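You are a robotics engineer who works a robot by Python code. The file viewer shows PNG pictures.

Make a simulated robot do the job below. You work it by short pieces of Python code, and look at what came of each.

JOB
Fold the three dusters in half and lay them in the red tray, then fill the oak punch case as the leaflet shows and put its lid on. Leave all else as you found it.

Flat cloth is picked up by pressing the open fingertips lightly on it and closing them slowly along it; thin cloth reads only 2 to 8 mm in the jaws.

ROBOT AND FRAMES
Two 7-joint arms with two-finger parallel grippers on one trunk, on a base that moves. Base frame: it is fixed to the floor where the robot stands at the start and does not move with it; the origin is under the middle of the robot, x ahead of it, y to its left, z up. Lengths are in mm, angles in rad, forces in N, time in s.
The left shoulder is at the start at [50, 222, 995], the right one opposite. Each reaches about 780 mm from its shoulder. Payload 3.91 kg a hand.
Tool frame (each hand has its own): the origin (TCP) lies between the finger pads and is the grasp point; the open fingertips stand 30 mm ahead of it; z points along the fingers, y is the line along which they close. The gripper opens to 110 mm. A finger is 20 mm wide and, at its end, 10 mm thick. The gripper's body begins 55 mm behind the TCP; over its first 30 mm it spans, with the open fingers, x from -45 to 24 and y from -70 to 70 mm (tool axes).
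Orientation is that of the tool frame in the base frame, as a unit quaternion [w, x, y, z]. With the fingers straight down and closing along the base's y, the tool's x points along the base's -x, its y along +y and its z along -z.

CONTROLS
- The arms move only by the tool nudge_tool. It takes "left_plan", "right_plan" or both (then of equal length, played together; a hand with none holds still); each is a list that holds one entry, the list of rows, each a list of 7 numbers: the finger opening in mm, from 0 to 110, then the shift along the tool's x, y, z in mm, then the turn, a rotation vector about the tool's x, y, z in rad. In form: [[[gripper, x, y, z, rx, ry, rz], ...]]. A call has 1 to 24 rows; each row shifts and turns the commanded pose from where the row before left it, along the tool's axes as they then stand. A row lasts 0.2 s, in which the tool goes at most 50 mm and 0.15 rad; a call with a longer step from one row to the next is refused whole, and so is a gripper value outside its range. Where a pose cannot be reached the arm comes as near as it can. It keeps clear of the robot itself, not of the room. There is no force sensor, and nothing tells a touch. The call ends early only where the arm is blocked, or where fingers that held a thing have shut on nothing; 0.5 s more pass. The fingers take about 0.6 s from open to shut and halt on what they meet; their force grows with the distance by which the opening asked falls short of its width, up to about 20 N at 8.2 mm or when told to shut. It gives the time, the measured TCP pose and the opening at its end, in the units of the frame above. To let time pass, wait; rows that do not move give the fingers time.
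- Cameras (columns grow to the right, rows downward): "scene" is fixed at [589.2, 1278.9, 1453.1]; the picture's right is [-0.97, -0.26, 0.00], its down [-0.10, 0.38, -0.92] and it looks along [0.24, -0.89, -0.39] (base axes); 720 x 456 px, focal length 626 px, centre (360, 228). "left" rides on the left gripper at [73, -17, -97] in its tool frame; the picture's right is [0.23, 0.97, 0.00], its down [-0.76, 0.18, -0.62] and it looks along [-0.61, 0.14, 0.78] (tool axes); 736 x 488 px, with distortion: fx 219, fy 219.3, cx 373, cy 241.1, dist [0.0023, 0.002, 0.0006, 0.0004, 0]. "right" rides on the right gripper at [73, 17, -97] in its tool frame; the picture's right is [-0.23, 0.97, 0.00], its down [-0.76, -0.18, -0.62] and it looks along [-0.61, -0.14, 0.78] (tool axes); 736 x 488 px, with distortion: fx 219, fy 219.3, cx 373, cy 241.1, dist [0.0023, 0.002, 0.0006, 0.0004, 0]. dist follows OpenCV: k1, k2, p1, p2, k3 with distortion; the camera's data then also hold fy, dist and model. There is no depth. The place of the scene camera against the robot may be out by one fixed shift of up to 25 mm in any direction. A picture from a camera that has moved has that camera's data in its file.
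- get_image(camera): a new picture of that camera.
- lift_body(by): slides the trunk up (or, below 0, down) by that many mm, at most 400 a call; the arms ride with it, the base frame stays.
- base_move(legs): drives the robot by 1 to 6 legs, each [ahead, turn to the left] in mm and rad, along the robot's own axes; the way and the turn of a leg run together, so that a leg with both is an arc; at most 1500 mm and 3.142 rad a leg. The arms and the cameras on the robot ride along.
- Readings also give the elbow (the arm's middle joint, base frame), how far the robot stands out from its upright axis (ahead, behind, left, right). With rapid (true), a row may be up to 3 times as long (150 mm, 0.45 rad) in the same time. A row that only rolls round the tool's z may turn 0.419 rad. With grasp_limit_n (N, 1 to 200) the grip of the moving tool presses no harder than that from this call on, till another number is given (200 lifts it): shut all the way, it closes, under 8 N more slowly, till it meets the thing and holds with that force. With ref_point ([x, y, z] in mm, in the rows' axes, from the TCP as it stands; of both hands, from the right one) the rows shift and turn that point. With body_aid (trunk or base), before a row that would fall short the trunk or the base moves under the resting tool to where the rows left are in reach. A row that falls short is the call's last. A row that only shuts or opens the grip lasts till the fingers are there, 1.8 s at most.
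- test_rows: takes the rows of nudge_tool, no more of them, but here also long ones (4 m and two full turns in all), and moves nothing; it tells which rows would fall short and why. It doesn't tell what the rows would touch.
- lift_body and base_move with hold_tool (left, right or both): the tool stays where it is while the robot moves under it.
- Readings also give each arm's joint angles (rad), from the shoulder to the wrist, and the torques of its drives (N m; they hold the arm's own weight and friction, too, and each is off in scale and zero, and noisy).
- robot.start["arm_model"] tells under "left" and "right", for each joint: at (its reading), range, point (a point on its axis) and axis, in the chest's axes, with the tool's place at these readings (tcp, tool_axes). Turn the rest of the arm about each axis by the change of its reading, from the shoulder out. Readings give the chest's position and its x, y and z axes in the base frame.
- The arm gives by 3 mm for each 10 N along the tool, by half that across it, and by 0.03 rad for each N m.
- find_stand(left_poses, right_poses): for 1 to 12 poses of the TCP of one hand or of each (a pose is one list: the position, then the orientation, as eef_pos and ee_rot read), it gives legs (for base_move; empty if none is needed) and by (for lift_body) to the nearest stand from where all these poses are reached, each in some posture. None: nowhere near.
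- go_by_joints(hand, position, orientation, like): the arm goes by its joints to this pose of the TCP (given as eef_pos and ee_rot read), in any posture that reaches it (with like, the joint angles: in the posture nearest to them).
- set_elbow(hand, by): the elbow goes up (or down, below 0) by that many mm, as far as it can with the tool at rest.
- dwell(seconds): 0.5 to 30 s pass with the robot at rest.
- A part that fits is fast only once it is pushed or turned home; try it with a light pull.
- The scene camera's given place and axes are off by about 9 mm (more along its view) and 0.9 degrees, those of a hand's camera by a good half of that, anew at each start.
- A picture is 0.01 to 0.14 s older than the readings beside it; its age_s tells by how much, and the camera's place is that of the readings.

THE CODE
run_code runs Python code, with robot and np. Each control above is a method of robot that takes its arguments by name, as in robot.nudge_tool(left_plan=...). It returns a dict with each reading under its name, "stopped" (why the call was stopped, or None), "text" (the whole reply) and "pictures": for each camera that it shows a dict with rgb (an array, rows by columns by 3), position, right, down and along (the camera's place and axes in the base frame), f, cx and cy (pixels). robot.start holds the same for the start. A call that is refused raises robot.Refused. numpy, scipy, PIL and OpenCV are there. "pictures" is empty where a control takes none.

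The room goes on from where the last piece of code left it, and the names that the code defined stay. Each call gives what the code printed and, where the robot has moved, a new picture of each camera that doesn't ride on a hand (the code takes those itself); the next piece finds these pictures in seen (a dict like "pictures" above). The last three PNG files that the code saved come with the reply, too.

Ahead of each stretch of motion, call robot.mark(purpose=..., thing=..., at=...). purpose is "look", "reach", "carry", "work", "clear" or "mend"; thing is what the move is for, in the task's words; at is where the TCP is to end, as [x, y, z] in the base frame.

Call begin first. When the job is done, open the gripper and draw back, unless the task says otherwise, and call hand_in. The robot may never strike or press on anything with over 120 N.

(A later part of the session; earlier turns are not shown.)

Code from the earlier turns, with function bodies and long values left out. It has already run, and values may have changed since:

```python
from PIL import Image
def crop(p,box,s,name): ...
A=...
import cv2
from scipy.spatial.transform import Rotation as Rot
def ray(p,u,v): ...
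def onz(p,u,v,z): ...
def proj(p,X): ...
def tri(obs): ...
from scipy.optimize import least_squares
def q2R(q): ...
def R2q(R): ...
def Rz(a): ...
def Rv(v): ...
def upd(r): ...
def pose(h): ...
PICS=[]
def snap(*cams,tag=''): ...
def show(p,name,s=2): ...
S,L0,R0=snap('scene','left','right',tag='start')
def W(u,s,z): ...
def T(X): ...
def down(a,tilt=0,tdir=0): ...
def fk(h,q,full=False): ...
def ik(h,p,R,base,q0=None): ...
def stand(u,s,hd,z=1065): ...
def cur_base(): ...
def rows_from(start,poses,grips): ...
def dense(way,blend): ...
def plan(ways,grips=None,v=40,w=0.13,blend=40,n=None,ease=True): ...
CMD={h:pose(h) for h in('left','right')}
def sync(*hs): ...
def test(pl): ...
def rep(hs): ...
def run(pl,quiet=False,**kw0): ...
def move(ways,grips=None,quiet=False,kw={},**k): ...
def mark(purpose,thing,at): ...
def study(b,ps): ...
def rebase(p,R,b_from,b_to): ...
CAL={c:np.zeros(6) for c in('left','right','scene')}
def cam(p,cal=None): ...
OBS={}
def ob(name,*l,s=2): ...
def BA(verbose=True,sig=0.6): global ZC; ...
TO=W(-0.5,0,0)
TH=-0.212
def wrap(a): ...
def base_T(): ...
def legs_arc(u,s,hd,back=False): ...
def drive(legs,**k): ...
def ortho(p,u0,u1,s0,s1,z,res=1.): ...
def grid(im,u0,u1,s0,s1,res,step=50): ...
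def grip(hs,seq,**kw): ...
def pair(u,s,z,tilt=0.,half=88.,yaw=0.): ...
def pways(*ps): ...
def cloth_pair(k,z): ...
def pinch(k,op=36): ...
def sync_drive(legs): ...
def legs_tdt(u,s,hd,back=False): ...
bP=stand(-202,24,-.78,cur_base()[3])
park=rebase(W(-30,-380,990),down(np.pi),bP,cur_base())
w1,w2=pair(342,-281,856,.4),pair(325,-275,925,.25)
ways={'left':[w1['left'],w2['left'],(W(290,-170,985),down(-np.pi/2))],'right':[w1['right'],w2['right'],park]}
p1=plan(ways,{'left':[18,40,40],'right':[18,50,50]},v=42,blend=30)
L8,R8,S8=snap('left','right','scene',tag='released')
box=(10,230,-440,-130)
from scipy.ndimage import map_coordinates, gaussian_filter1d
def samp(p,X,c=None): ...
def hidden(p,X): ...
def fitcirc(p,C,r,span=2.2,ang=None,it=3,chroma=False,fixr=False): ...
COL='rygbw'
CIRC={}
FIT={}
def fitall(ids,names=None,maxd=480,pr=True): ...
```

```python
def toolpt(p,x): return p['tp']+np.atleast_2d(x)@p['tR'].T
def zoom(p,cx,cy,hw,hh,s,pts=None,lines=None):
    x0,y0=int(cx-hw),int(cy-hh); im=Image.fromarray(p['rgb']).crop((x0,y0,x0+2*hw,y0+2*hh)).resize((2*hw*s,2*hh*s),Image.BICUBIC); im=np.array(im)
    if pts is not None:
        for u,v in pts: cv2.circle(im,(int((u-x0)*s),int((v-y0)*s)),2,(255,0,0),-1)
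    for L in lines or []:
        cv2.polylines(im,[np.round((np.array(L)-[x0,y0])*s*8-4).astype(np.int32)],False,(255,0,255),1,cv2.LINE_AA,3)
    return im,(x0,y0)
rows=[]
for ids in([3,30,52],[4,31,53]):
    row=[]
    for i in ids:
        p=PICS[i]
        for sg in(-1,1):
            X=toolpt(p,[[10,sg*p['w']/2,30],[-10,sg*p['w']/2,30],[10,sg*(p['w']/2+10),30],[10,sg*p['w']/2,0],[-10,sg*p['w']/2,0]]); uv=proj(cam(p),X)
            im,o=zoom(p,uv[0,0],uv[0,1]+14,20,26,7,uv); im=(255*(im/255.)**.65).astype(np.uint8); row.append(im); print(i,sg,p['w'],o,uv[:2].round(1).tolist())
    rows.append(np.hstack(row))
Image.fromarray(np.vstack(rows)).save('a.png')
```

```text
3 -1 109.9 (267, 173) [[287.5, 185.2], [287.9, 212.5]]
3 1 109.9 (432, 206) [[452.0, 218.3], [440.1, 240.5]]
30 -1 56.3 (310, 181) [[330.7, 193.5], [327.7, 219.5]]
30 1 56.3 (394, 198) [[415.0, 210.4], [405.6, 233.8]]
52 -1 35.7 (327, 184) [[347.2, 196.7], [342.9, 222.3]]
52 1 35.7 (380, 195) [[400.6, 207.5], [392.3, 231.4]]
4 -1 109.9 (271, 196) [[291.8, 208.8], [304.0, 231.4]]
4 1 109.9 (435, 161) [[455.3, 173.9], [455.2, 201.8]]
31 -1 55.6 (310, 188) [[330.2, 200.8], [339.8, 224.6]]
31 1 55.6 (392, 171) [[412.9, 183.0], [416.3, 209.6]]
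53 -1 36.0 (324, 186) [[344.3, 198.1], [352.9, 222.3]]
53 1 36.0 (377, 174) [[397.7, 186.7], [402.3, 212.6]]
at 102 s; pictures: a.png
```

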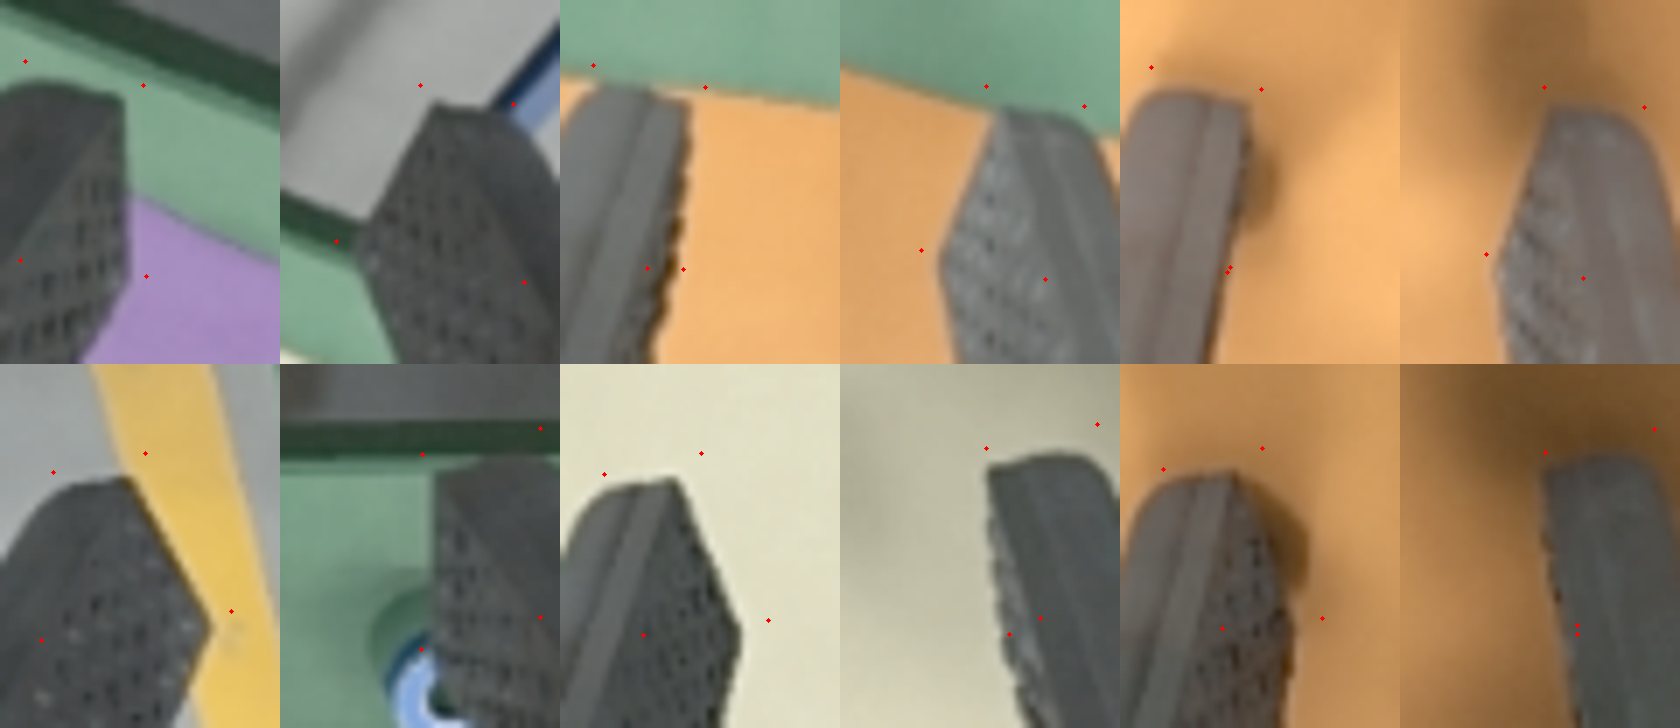

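```python
MOUNT={}
for h in('left','right'):
    ps=[p for p in PICS if p['cam']==h]
    pos=np.array([p['tR'].T@(p['position']-p['tp']) for p in ps]); Rs=Rot.from_matrix([p['tR'].T@np.array([p['right'],p['down'],p['along']]).T for p in ps])
    MOUNT[h]=(pos.mean(0),Rs.mean().as_matrix()); print(h,pos.mean(0),pos.std(0),np.std((Rs.mean().inv()*Rs).as_rotvec(),0)*1000)
def mountcam(h,cal=None):
    p=dict([q for q in PICS if q['cam']==h][0]); p['position']=MOUNT[h][0]; p['right'],p['down'],p['along']=MOUNT[h][1].T
    return cam(p,cal)
FO=[('left',109.9,-1,1,284.7,187.1),('left',109.9,-1,-1,285.7,212.3),('left',109.9,1,1,454.3,220.6),('left',109.9,1,-1,442.6,240.7),
('left',56.1,-1,1,328.6,195.7),('left',56.1,1,1,417.3,213.1),('left',56.1,1,-1,408.0,235.1),('left',35.9,-1,1,345.3,198.9),('left',35.9,1,1,402.3,210.3),('left',35.9,1,-1,393.7,233.3),
('right',109.9,-1,1,289.6,212.1),('right',109.9,-1,-1,301.1,233.7),('right',109.9,1,1,457.0,176.7),('right',55.8,-1,1,326.6,204.1),('right',55.8,-1,-1,335.9,226.3),('right',55.8,1,1,413.0,185.6),('right',36,-1,1,340.4,201.3),('right',36,1,1,397.1,188.3)]
from scipy.sparse import lil_matrix
def shifted(c,x):
    q=dict(c); Rc=np.array([c['right'],c['down'],c['along']]).T; q['position']=c['position']+x[:3]; q['right'],q['down'],q['along']=(Rv(x[3:])@Rc).T; return q
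NU={}
def BA2(skip=()):
    global FG
    O={}
    for n,d in OBS.items():
        if n in CIRC: continue
        for i,uv in d.items(): O.setdefault(n,[]).append((i,np.array(uv),.7,None))
    for (n,i),f in FIT.items():
        if n in skip: continue
        dist=np.linalg.norm(f['C']-PICS[i]['position'])
        O.setdefault(n,[]).append((i,f['uv'],.15 if f['n']>60 else .3,None))
    names=[n for n in O if len(O[n])>=2]
    X0=np.array([tri([(cam(PICS[i]),*uv) for i,uv,_,_ in O[n]])[0] for n in names])
    ids=sorted({o[0] for n in names for o in O[n]}); hid=[i for i in ids if PICS[i]['cam']!='scene']
    byi={i:[(k,uv,sg) for k,n in enumerate(names) for j,uv,sg,_ in O[n] if j==i] for i in ids}
    cz=[k for k,n in enumerate(names) if n.startswith('c_')]
    def f(x):
        cal={'left':x[0:6],'right':x[6:12],'scene':x[12:18]}; fg=x[18:21]; nu=x[21:21+6*len(hid)].reshape(-1,6); X=x[21+6*len(hid):].reshape(-1,3); r=[]
        for i in ids:
            c=cam(PICS[i],cal)
            if i in hid: c=shifted(c,nu[hid.index(i)])
            k,uv,sg=zip(*byi[i]); r.append(((proj(c,X[list(k)])-np.array(uv))/np.array(sg)[:,None]).ravel())
        mc={h:mountcam(h,cal) for h in('left','right')}
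        for h,w,sy,sx,u,v in FO: r.append((proj(mc[h],[sx*fg[0],sy*(w/2+fg[1]),fg[2]])[0]-[u,v])/.35)
        r.append((X[cz,2]-801.3)/.7); r.append((fg-[9.5,.5,29.5])/[1,1,1])
        r.append((nu/[.45,.45,.45,.0015,.0015,.0015]).ravel())
        for c,st,sr in(('left',3,.006),('right',3,.006),('scene',14,.01)): r+= [cal[c][:3]/st,cal[c][3:]/sr]
        return np.concatenate(r)
    x0=np.r_[CAL['left'],CAL['right'],CAL['scene'],9.5,.5,29.5,np.zeros(6*len(hid)),X0.ravel()]
    s=least_squares(f,x0,loss='soft_l1',f_scale=2,x_scale='jac',max_nfev=25)
    x=s.x; CAL.update({'left':x[0:6].copy(),'right':x[6:12].copy(),'scene':x[12:18].copy()}); FG=x[18:21]
    sd=np.sqrt(np.diag(np.linalg.inv(s.jac.T@s.jac)))
    for k,c in enumerate(('left','right')): print(c,CAL[c][:3],CAL[c][3:]*1000,'sd',sd[6*k:6*k+3],sd[6*k+3:6*k+6]*1000)
    print('finger',FG,sd[18:21],'rms',np.sqrt(np.mean(s.fun**2)),'max',np.abs(s.fun).max())
    nu=x[21:21+6*len(hid)].reshape(-1,6); NU.update(dict(zip(hid,nu))); print('nuisance rms',nu[:,:3].std(0),nu[:,3:].std(0)*1000)
    return dict(zip(names,x[21+6*len(hid):].reshape(-1,3)))
import time; t0=time.time()
PT=BA2(); print(time.time()-t0)
for n in CIRC:
    if n in PT: print(n,T(PT[n]),np.round(np.median([f['r'] for (m,i),f in FIT.items() if m==n]),2))
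```

```text
left [ 72.73 -16.68 -97.15] [0.21 0.18 0.11] [1.1  0.72 1.04]
right [ 72.48  16.66 -97.27] [0.21 0.35 0.23] [0.96 0.87 0.9 ]
left [ 0.63 -4.33 -1.32] [-1.75  1.5   9.25] sd [0.18 0.42 0.43] [1.37 1.02 0.86]
right [ 1.9  -0.11 -2.85] [-13.35  -5.31   0.03] sd [0.22 0.42 0.46] [1.46 1.22 1.08]
finger [ 9.35  0.95 29.45] [0.08 0.12 0.55] rms 0.4762657754767243 max 2.4112824400020827
nuisance rms [0.09 0.13 0.08] [0.38 0.3  0.45]
6.423623323440552
hF_r [ 127.19 -181.48  827.15] 14.95
hB_r [ 183.32 -181.08  840.22] 11.89
hF_y [ 127.71 -231.41  827.42] 16.96
hB_y [ 183.67 -230.96  840.32] 13.5
hF_g [ 128.05 -281.35  827.29] 18.86
hB_g [ 184.06 -280.88  840.29] 14.9
hF_b [ 128.56 -331.33  826.94] 20.96
hB_b [ 184.49 -330.82  840.15] 16.47
hF_w [ 128.8  -381.19  827.38] 22.98
hB_w [ 185.03 -380.95  839.79] 17.96
die_w [  39.81 -256.61  832.37] 16.91
die_b [  48.03 -187.13  832.13] 15.24
die_y [  54.78 -364.52  832.2 ] 11.14
pu_g [358.37 395.42 875.6 ] 10.79
pu_r [358.22 440.43 875.62] 7.82
pu_w [358.32 485.57 875.4 ] 13.5
pu_b [358.18 530.64 875.36] 12.48
pu_y [358.39 575.58 875.16] 8.98
at 102 s; pictures: none, as the robot has not moved
```

```python
for n in CIRC:
    if n in PT: CIRC[n]=[PT[n].copy(),float(np.median([f['r'] for (m,i),f in FIT.items() if m==n]))]
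def circ(C,r,n=60): th=np.linspace(0,2*np.pi,n); return np.array(C)+r*np.stack([np.cos(th),np.sin(th),0*th],1)
def patch(i,C,hw=22,res=.1):
    t=T(C); im=ortho(PICS[i],t[0]-hw,t[0]+hw,t[1]-hw,t[1]+hw,t[2],res); im=np.ascontiguousarray((255*(im/255.)**.7).astype(np.uint8))
    m=int(hw/res)
    for k in range(-20,21):
        x=int(m+k/res); cv2.line(im,(x,m-(6 if k%5==0 else 2)),(x,m+(6 if k%5==0 else 2)),(0,255,255),1); cv2.line(im,(m-(6 if k%5==0 else 2),x),(m+(6 if k%5==0 else 2),x),(0,255,255),1)
    return im
Image.fromarray(np.vstack([np.hstack([patch(64,CIRC['hB_r'][0]),patch(65,CIRC['hB_g'][0]),patch(67,CIRC['hB_g'][0]),patch(67,CIRC['hF_g'][0])]),np.hstack([patch(68,CIRC['hF_w'][0]),patch(68,CIRC['hF_r'][0]),patch(60,CIRC['hB_b'][0]),patch(67,CIRC['die_w'][0])])])).save('a.png')
show(PICS[60],'b.png',2); show(PICS[59],'c.png',2)
```

```text
Traceback (most recent call last):
  File "code44", line 11, in <module>
    Image.fromarray(np.vstack([np.hstack([patch(64,CIRC['hB_r'][0]),patch(65,CIRC['hB_g'][0]),patch(67,CIRC['hB_g'][0]),patch(67,CIRC['hF_g'][0])]),np.hstack([patch(68,CIRC['hF_w'][0]),patch(68,CIRC['hF_r'][0]),patch(60,CIRC['hB_b'][0]),patch(67,CIRC['die_w'][0])])])).save('a.png')
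                                                                                                                                                    ~~~~~~~~~^^^^^^^^^^^^^^^^^^^^^^^^^^^^^^^^^^^^^^^^^^^^^^^^^^^^^^^^^^^^^^^^^^^^^^^^^^^^^^^^^^^^^^^^^^^^^^^^^^^^^^^^^^^^
ValueError: all the input array dimensions except for the concatenation axis must match exactly, but along dimension 0, the array at index 0 has size 440 and the array at index 1 has size 441
at 102 s; pictures: none, as the robot has not moved
```

```python
_p=patch
def patch(i,C,hw=22,res=.1): n=int(2*hw/res)-1; return _p(i,C,hw,res)[:n,:n]
Image.fromarray(np.vstack([np.hstack([patch(64,CIRC['hB_r'][0]),patch(65,CIRC['hB_g'][0]),patch(67,CIRC['hB_g'][0]),patch(67,CIRC['hF_g'][0])]),np.hstack([patch(68,CIRC['hF_w'][0]),patch(68,CIRC['hF_r'][0]),patch(60,CIRC['hB_b'][0]),patch(67,CIRC['die_w'][0])])])).save('a.png')
show(PICS[60],'b.png',2); show(PICS[59],'c.png',2)
```

```text
at 102 s; pictures: a.png, b.png, c.png
```

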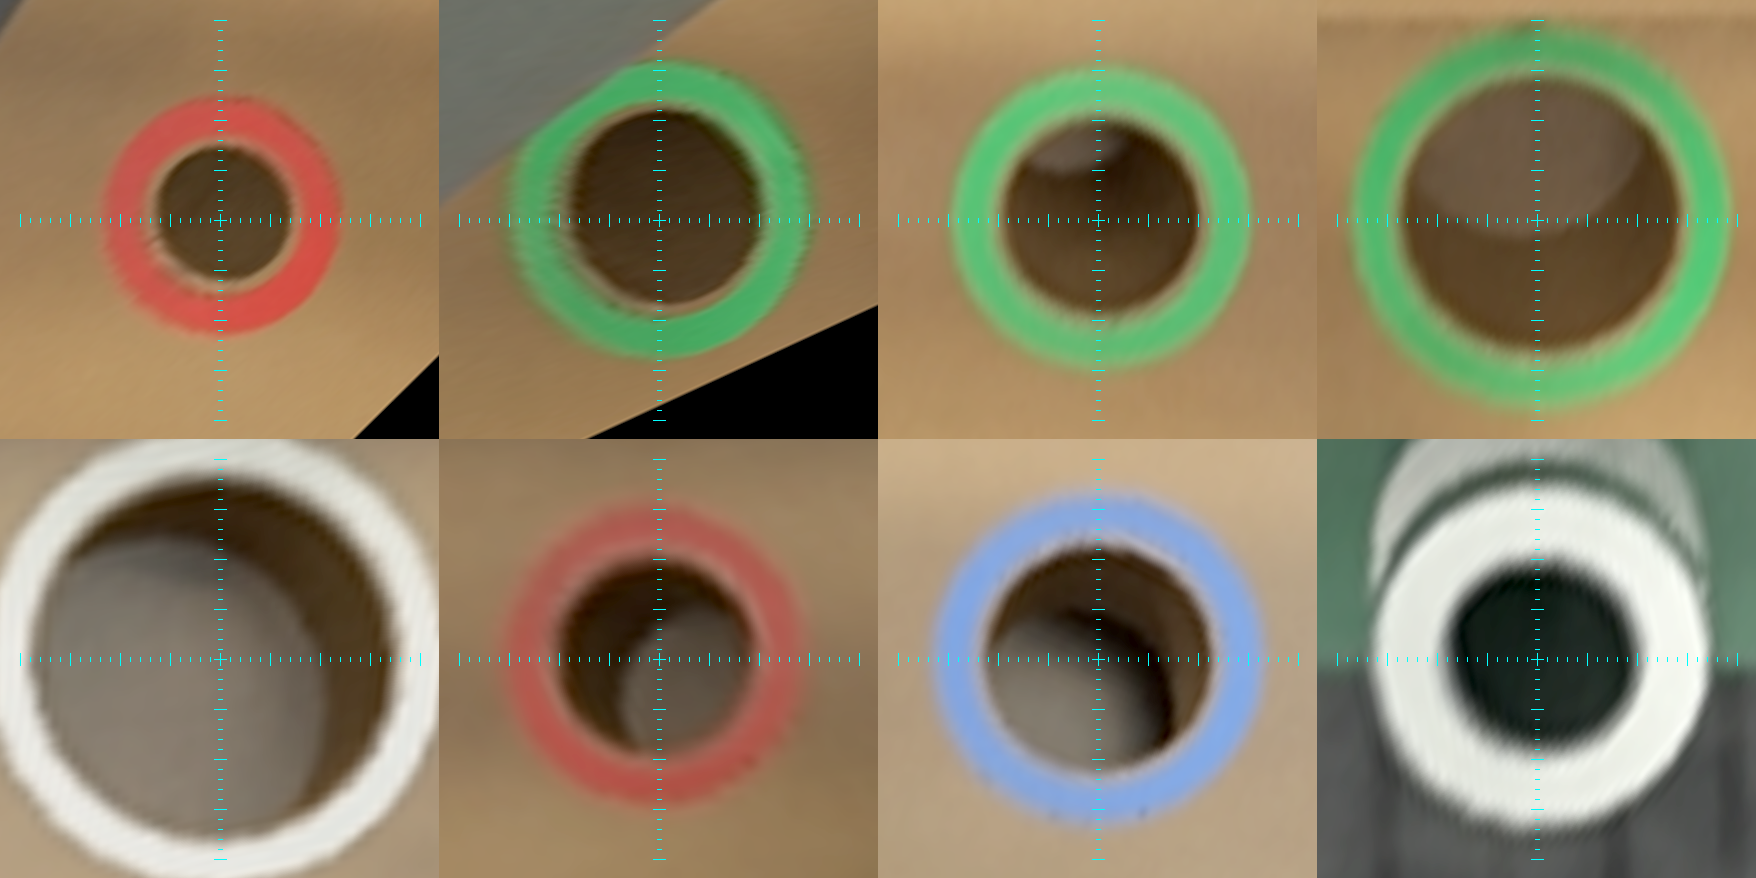

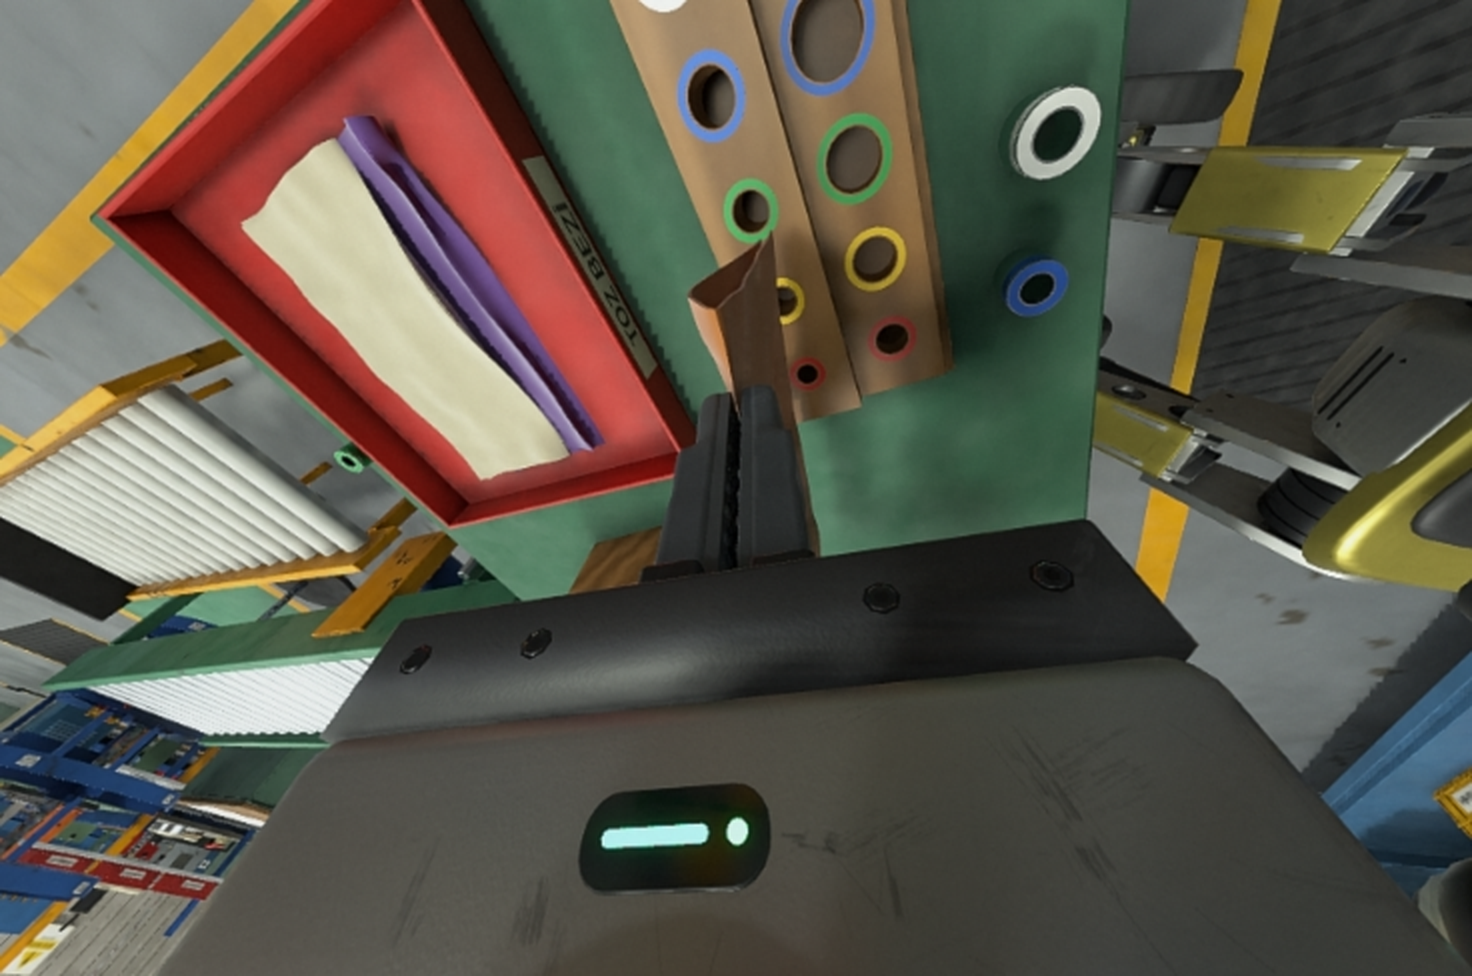

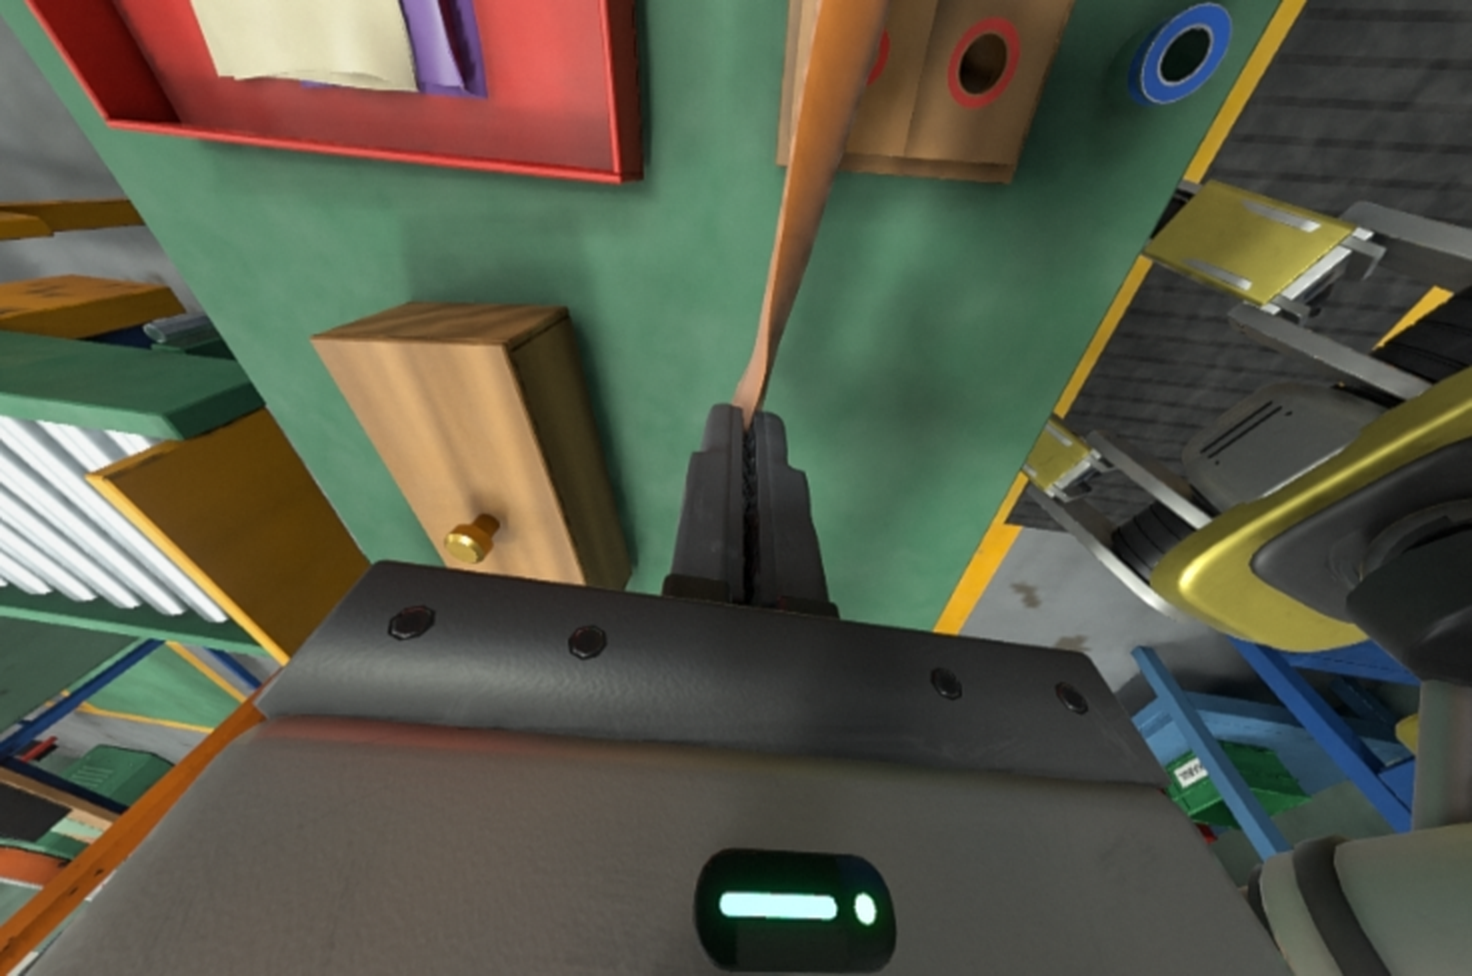

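```python
mark('reach','white punch',W(358,485.5,878))
drive([[0.,float(wrap(-.78-base_T()[2]))]])
L9,R9=snap('left','right',tag='P'); print(L9['id'])
fitall([L9['id'],R9['id']])
D0=down(-np.pi/2)
pl=plan({'left':[(W(290,-60,980),D0),(W(290,280,965),D0),(W(358.3,485.5,930),D0)]},{'left':46},v=46,blend=120); print(len(pl['left'][0])); test(pl)
show(L9,'a.png',2); show(R9,'b.png',2)
```

```text
t 104.2 stopped None base [-202.09   24.43   -0.78] [600.0, 290.0, 290.0, 480.0]
left T [ 167.48 -354.8   985.  ] err [0. 0. 0.] rot err mrad [0. 0. 0.] w 40.2 elbow [ 175.79  -67.41 1152.  ] q [1.89, -0.01, -1.75, 0.9, -1.21, 1.63, -0.33] tq [14.56, 2.94, 5.24, -2.77, 0.04, 0.07, -0.12]
right T [ -28.39 -378.65  990.2 ] err [0. 0. 0.] rot err mrad [0. 0. 0.] w 50.0 elbow [-296.83 -461.69 1114.  ] q [1.78, 0.76, -1.44, 1.87, 1.8, -1.79, 0.36] tq [8.11, -1.31, 4.11, -0.99, -0.01, -0.14, 0.06]
70
70 left hB_r [ 183.22 -181.39] r 12.32 n 72 res 0.17
70 left hB_y [ 183.37 -231.68] r 13.35 n 72 res 0.07
70 left hF_g [ 127.94 -282.11] r 18.85 n 53 res 0.06
70 left hB_g [ 183.89 -281.49] r 14.99 n 72 res 0.06
70 left hF_b [ 128.37 -331.7 ] r 21.02 n 72 res 0.04
70 left hB_b [ 184.29 -331.34] r 16.57 n 72 res 0.04
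70 left hF_w [ 128.88 -381.83] r 22.91 n 72 res 0.05
70 left hB_w [ 184.8  -381.21] r 17.98 n 72 res 0.06
70 left die_w [  39.72 -257.38] r 16.65 n 72 res 0.10
70 left die_b [  47.68 -187.73] r 14.63 n 72 res 0.13
70 left die_y [  54.78 -365.16] r 10.64 n 72 res 0.06
71 right hF_r [ 127.77 -180.91] r 14.99 n 72 res 0.17
71 right hF_y [ 128.14 -230.96] r 16.81 n 72 res 0.10
71 right hF_w [ 129.22 -380.8 ] r 22.89 n 72 res 0.14
71 right die_w [  40.09 -256.22] r 16.84 n 72 res 0.07
71 right die_b [  48.37 -186.68] r 15.33 n 72 res 0.11
71 right die_y [  55.07 -364.17] r 11.15 n 72 res 0.06
21
every row is in reach
at 104 s; pictures: scene, a.png, b.png
```

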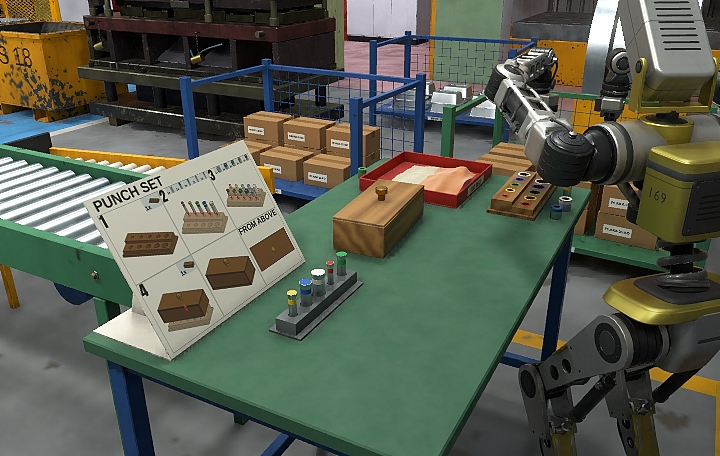

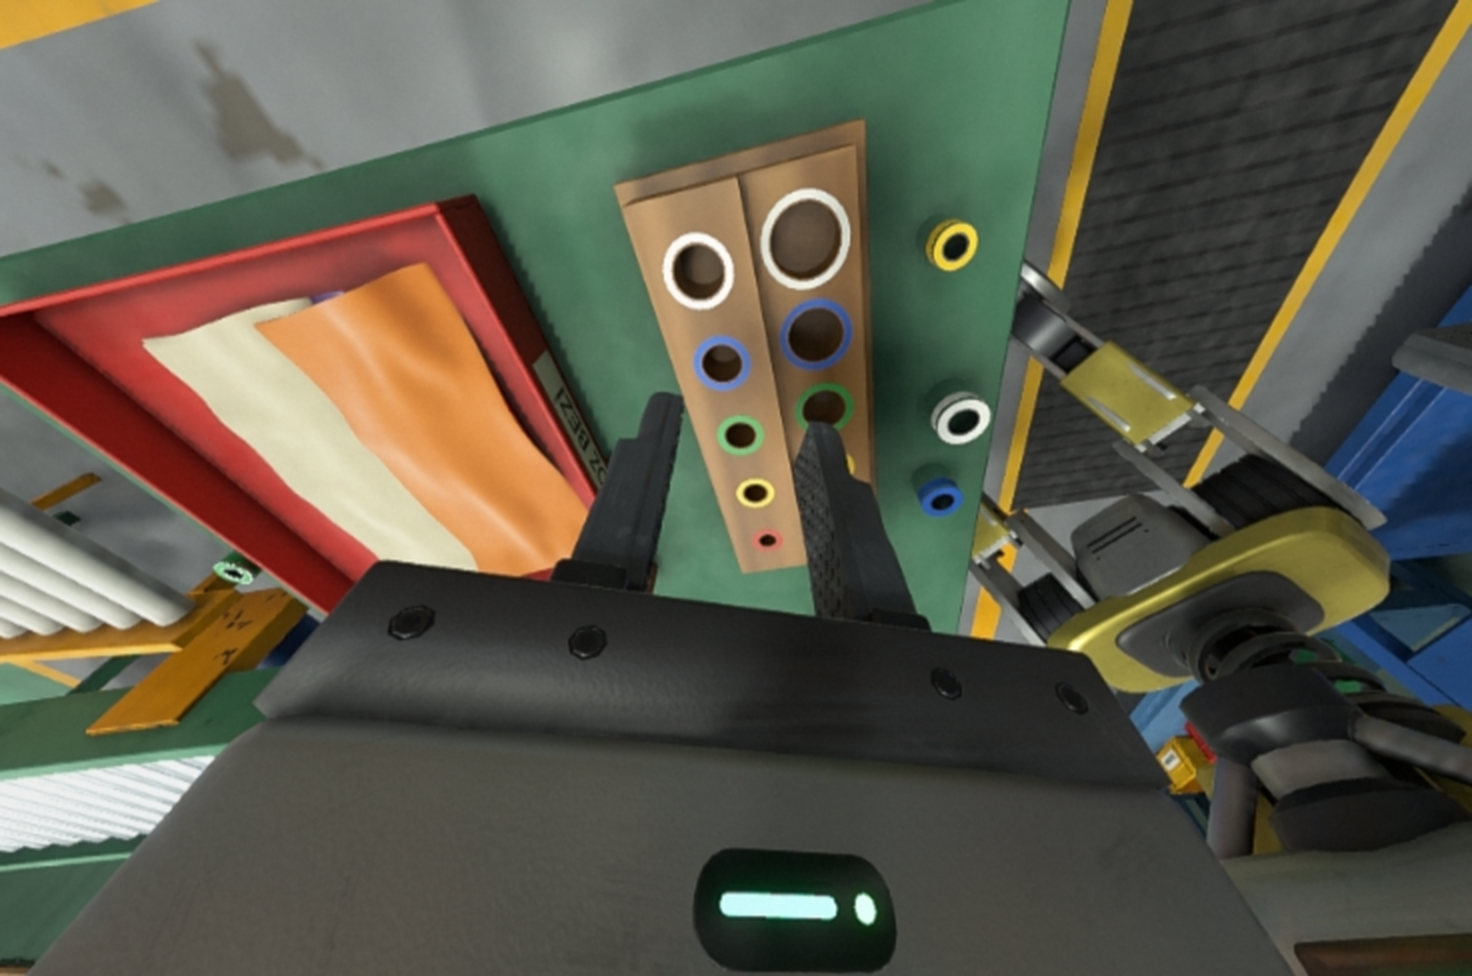

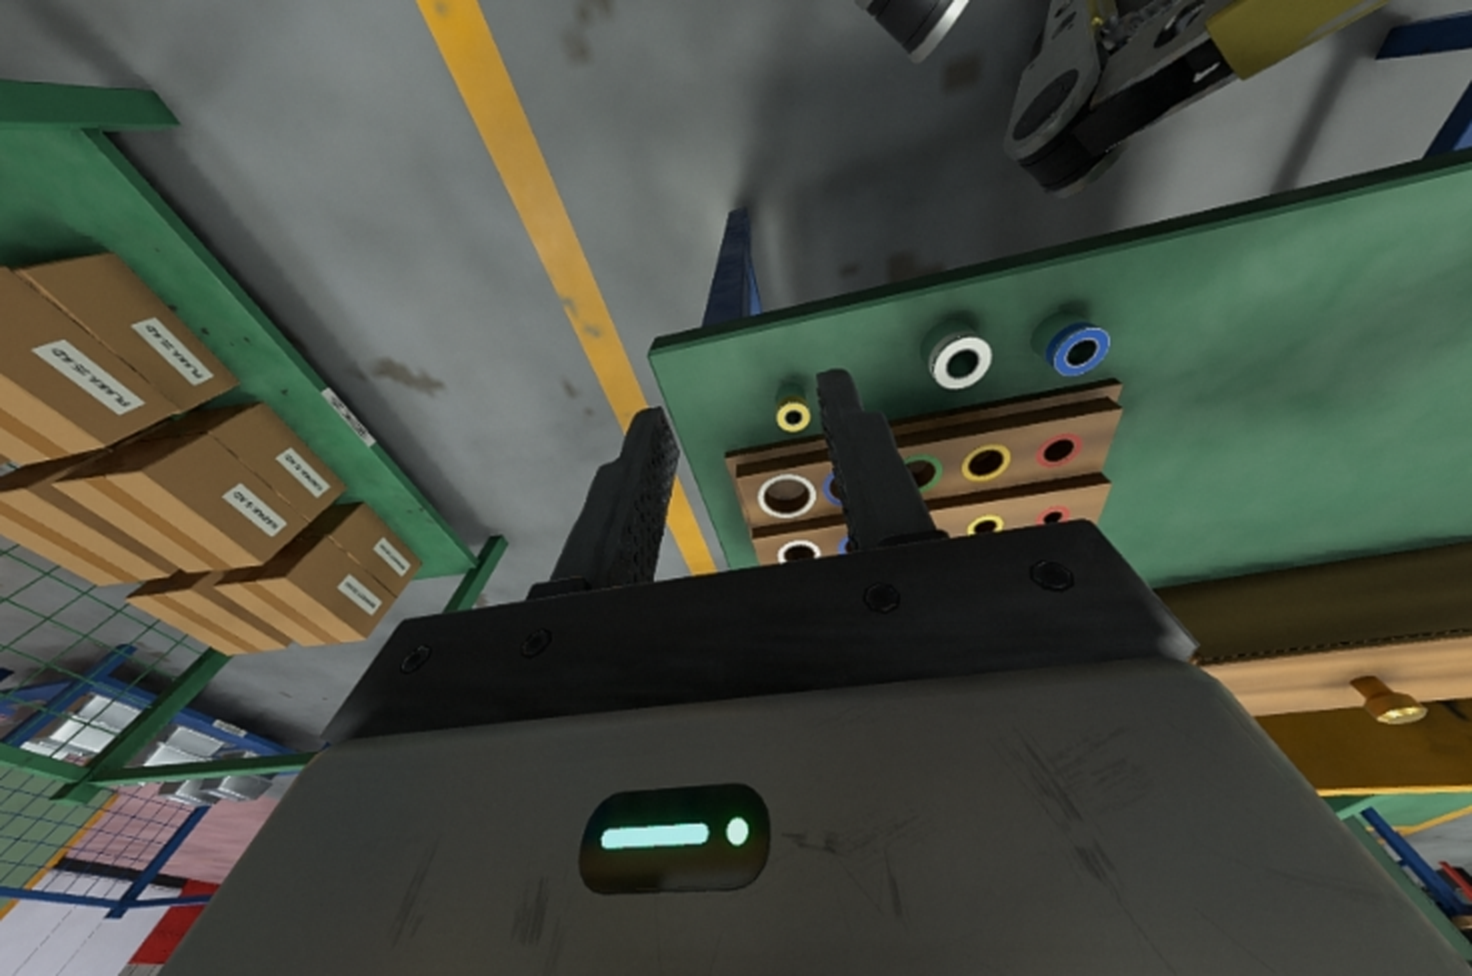

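```python
mark('reach','white punch',W(358,485.5,878))
run(pl)
Lp=snap('left',tag='above white punch'); print(Lp['id']); fitall([Lp['id']]); show(Lp,'a.png',2)
```

```text
t 108.8 rows 21
left T [357.67 484.82 927.9 ] err [-0.63 -0.68 -2.1 ] rot err mrad [-3.77  4.67 -6.19] w 46.2 elbow [  75.54  431.66 1095.  ] q [1.38, 2.13, -1.37, 1.22, -1.49, 1.65, -1.7] tq [-2.77, 4.17, 6.41, -1.66, -0.04, 0.09, -0.05]
72
72 left pu_g [358.63 395.72] r 10.35 n 72 res 0.06
72 left pu_r [358.33 440.59] r 7.13 n 72 res 0.21
72 left pu_w [358.46 485.65] r 13.53 n 72 res 0.07
72 left pu_b [358.25 530.75] r 12.42 n 72 res 0.13
72 left pu_y [358.34 576.  ] r 8.95 n 44 res 0.04
at 109 s; pictures: scene, a.png
```

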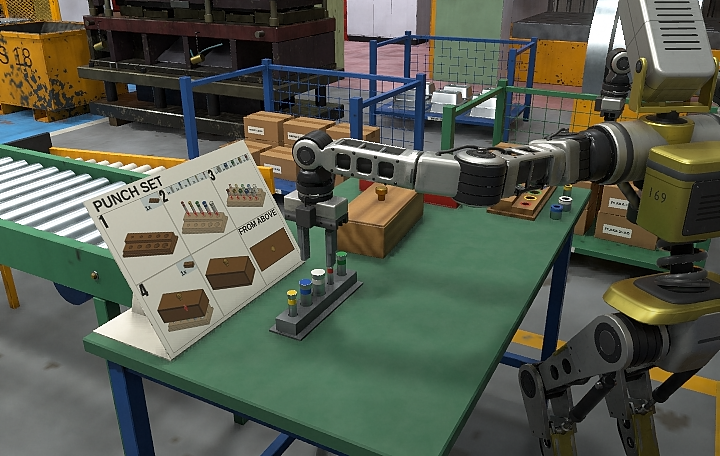

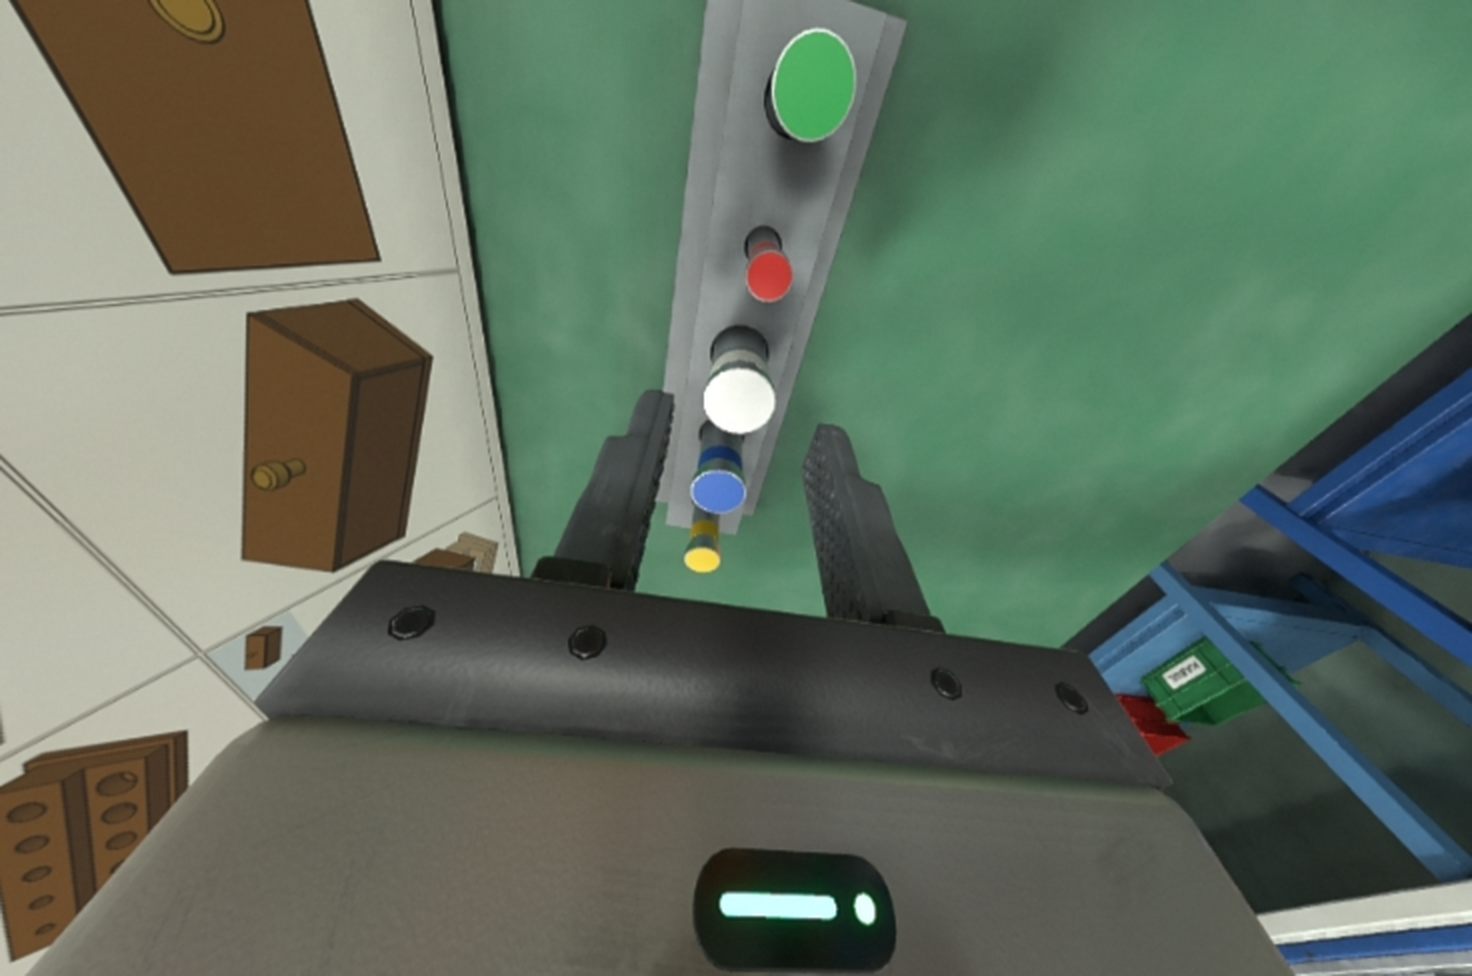

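```python
K=tri([(cam(S),75+990/5,130+594/5),(cam(PICS[57]),163/1.5,42/1.5),(cam(PICS[38]),221/1.5,339/1.5),(cam(PICS[9]),237/2,615/2)]); print(T(K[0]),K[1])
K2=tri([(cam(S),75+578/5,130+620/5),(cam(PICS[50]),148/1.5,457/1.5),(cam(PICS[72]),200/2,655/2)]); print(T(K2[0]),K2[1])
b0=np.array([487,800.]); d=T(K2[0])[[0,2]]-b0; d/=np.linalg.norm(d); print(d)
def leaf(p,res=.4,h0=0,h1=320,s0=330,s1=765):
    hs=np.arange(h1,h0,-res); ss=np.arange(s1,s0,-res); H,Sg=np.meshgrid(hs,ss,indexing='ij')
    X=TO+np.stack([b0[0]+H*d[0],Sg,b0[1]+H*d[1]],-1)@Rz(TH).T
    c=cam(p); uv=proj(c,X.reshape(-1,3)).reshape(*H.shape,2).astype(np.float32)-.5
    return cv2.remap(p['rgb'],uv[...,0],uv[...,1],cv2.INTER_CUBIC)
Image.fromarray(leaf(PICS[38])).save('a.png'); Image.fromarray(leaf(PICS[9])).save('b.png')
Sa=dict(S); Sa['rgb']=A; Image.fromarray(leaf(Sa)).save('c.png')
```

```text
[516.18 414.   860.43] [0.2, 0.3, 0.6, 0.4]
[552.61 615.94 924.74] [2.4, 2.6, 0.6]
[0.47 0.89]
at 109 s; pictures: a.png, b.png, c.png
```

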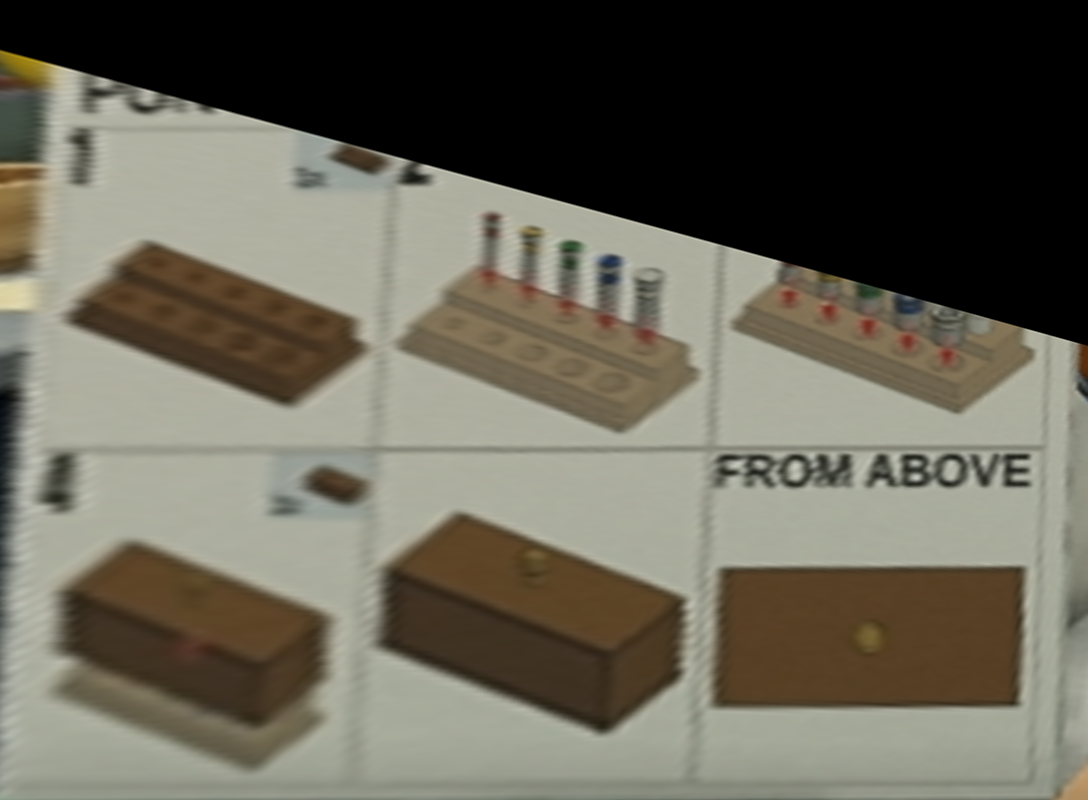

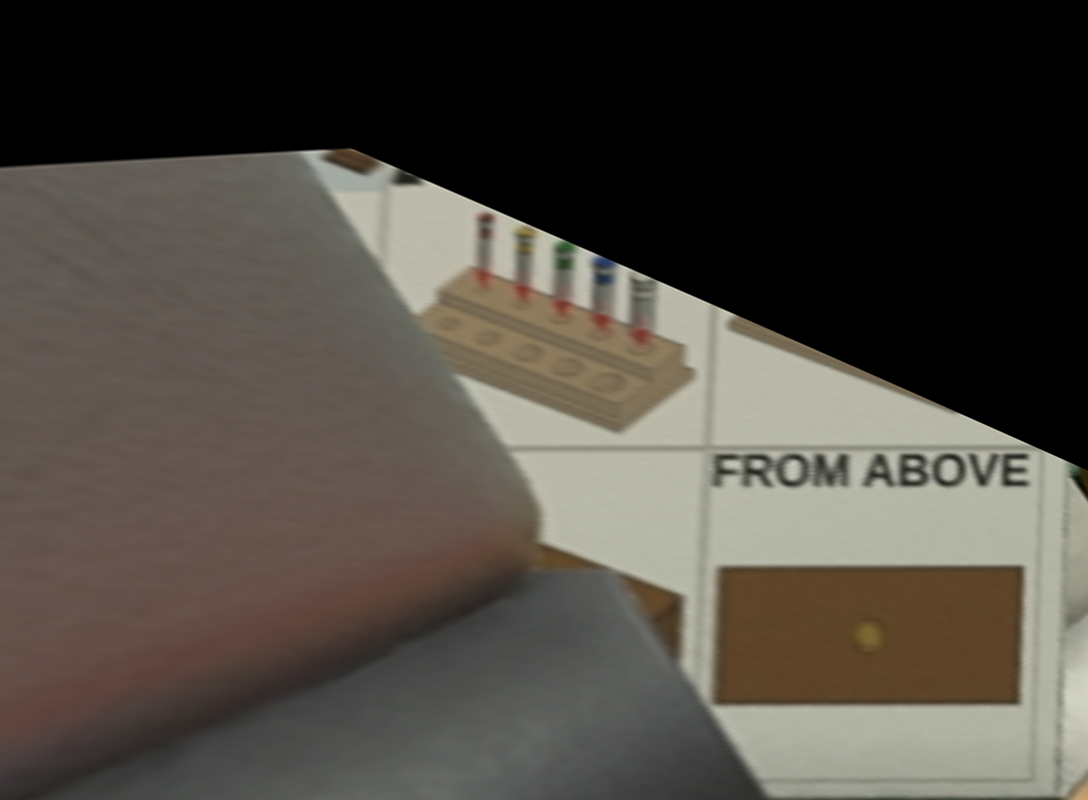

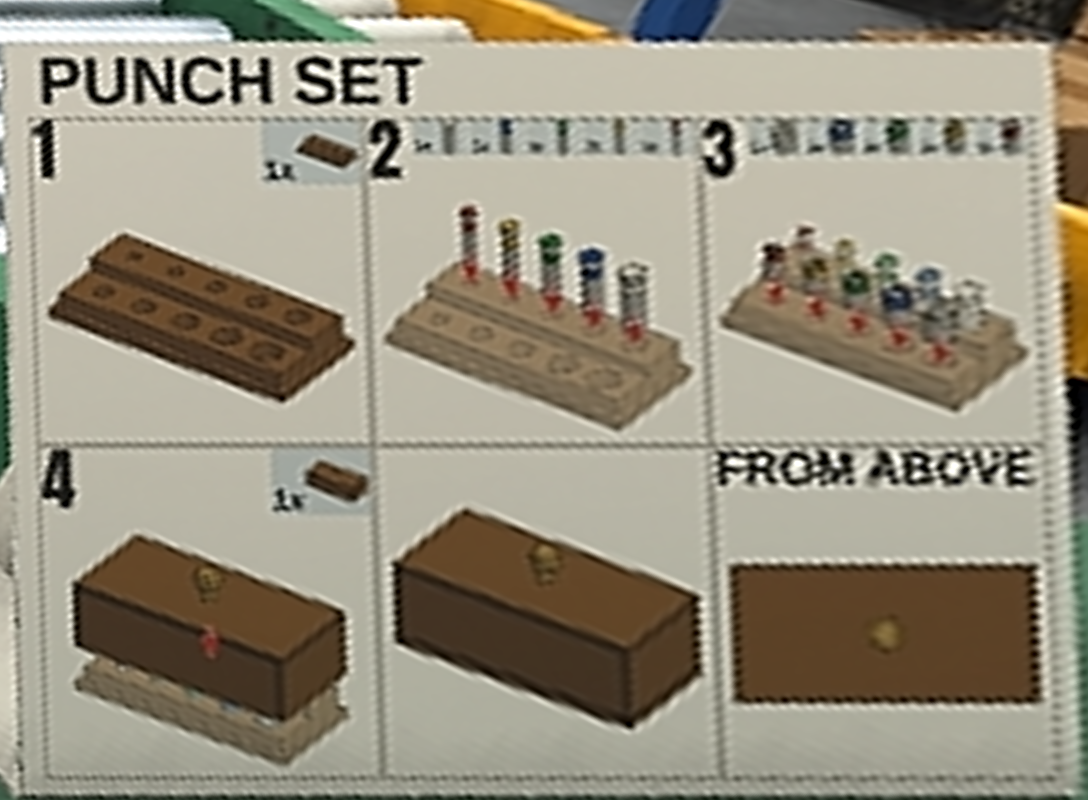

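```python
def fine(h,p,R,tol=.45,g=None,**k):
    "move from the measured pose"
    sync(h); move({h:[(p,R)]},None if g is None else {h:g},**k)
tp=FIT['pu_w',Lp['id']]['C'].copy(); tp[2]=877
fine('left',tp,D0,v=25)
La=snap('left',tag='at white punch')
f=fitcirc(La,CIRC['pu_w'][0],13.5); print(f and ((f['C']-La['tp'])@La['tR'],f['r'],f['n'],f['res']))
crop(La,(290,120,460,310),5,'a.png')
```

```text
t 110.1 rows 4
left T [358.91 485.7  877.  ] err [0.45 0.05 0.  ] rot err mrad [ 0.96 -4.37  6.61] w 46.2 elbow [  74.35  432.43 1084.  ] q [1.43, 2.13, -1.55, 1.24, -1.47, 1.5, -1.68] tq [-3.01, 3.35, 6.64, -2.08, 0.07, 0.2, -0.05]
(array([-0.31,  0.33,  1.6 ]), np.float64(13.309331796437661), 72, 0.07577042794960054)
at 110 s; pictures: scene, a.png
```

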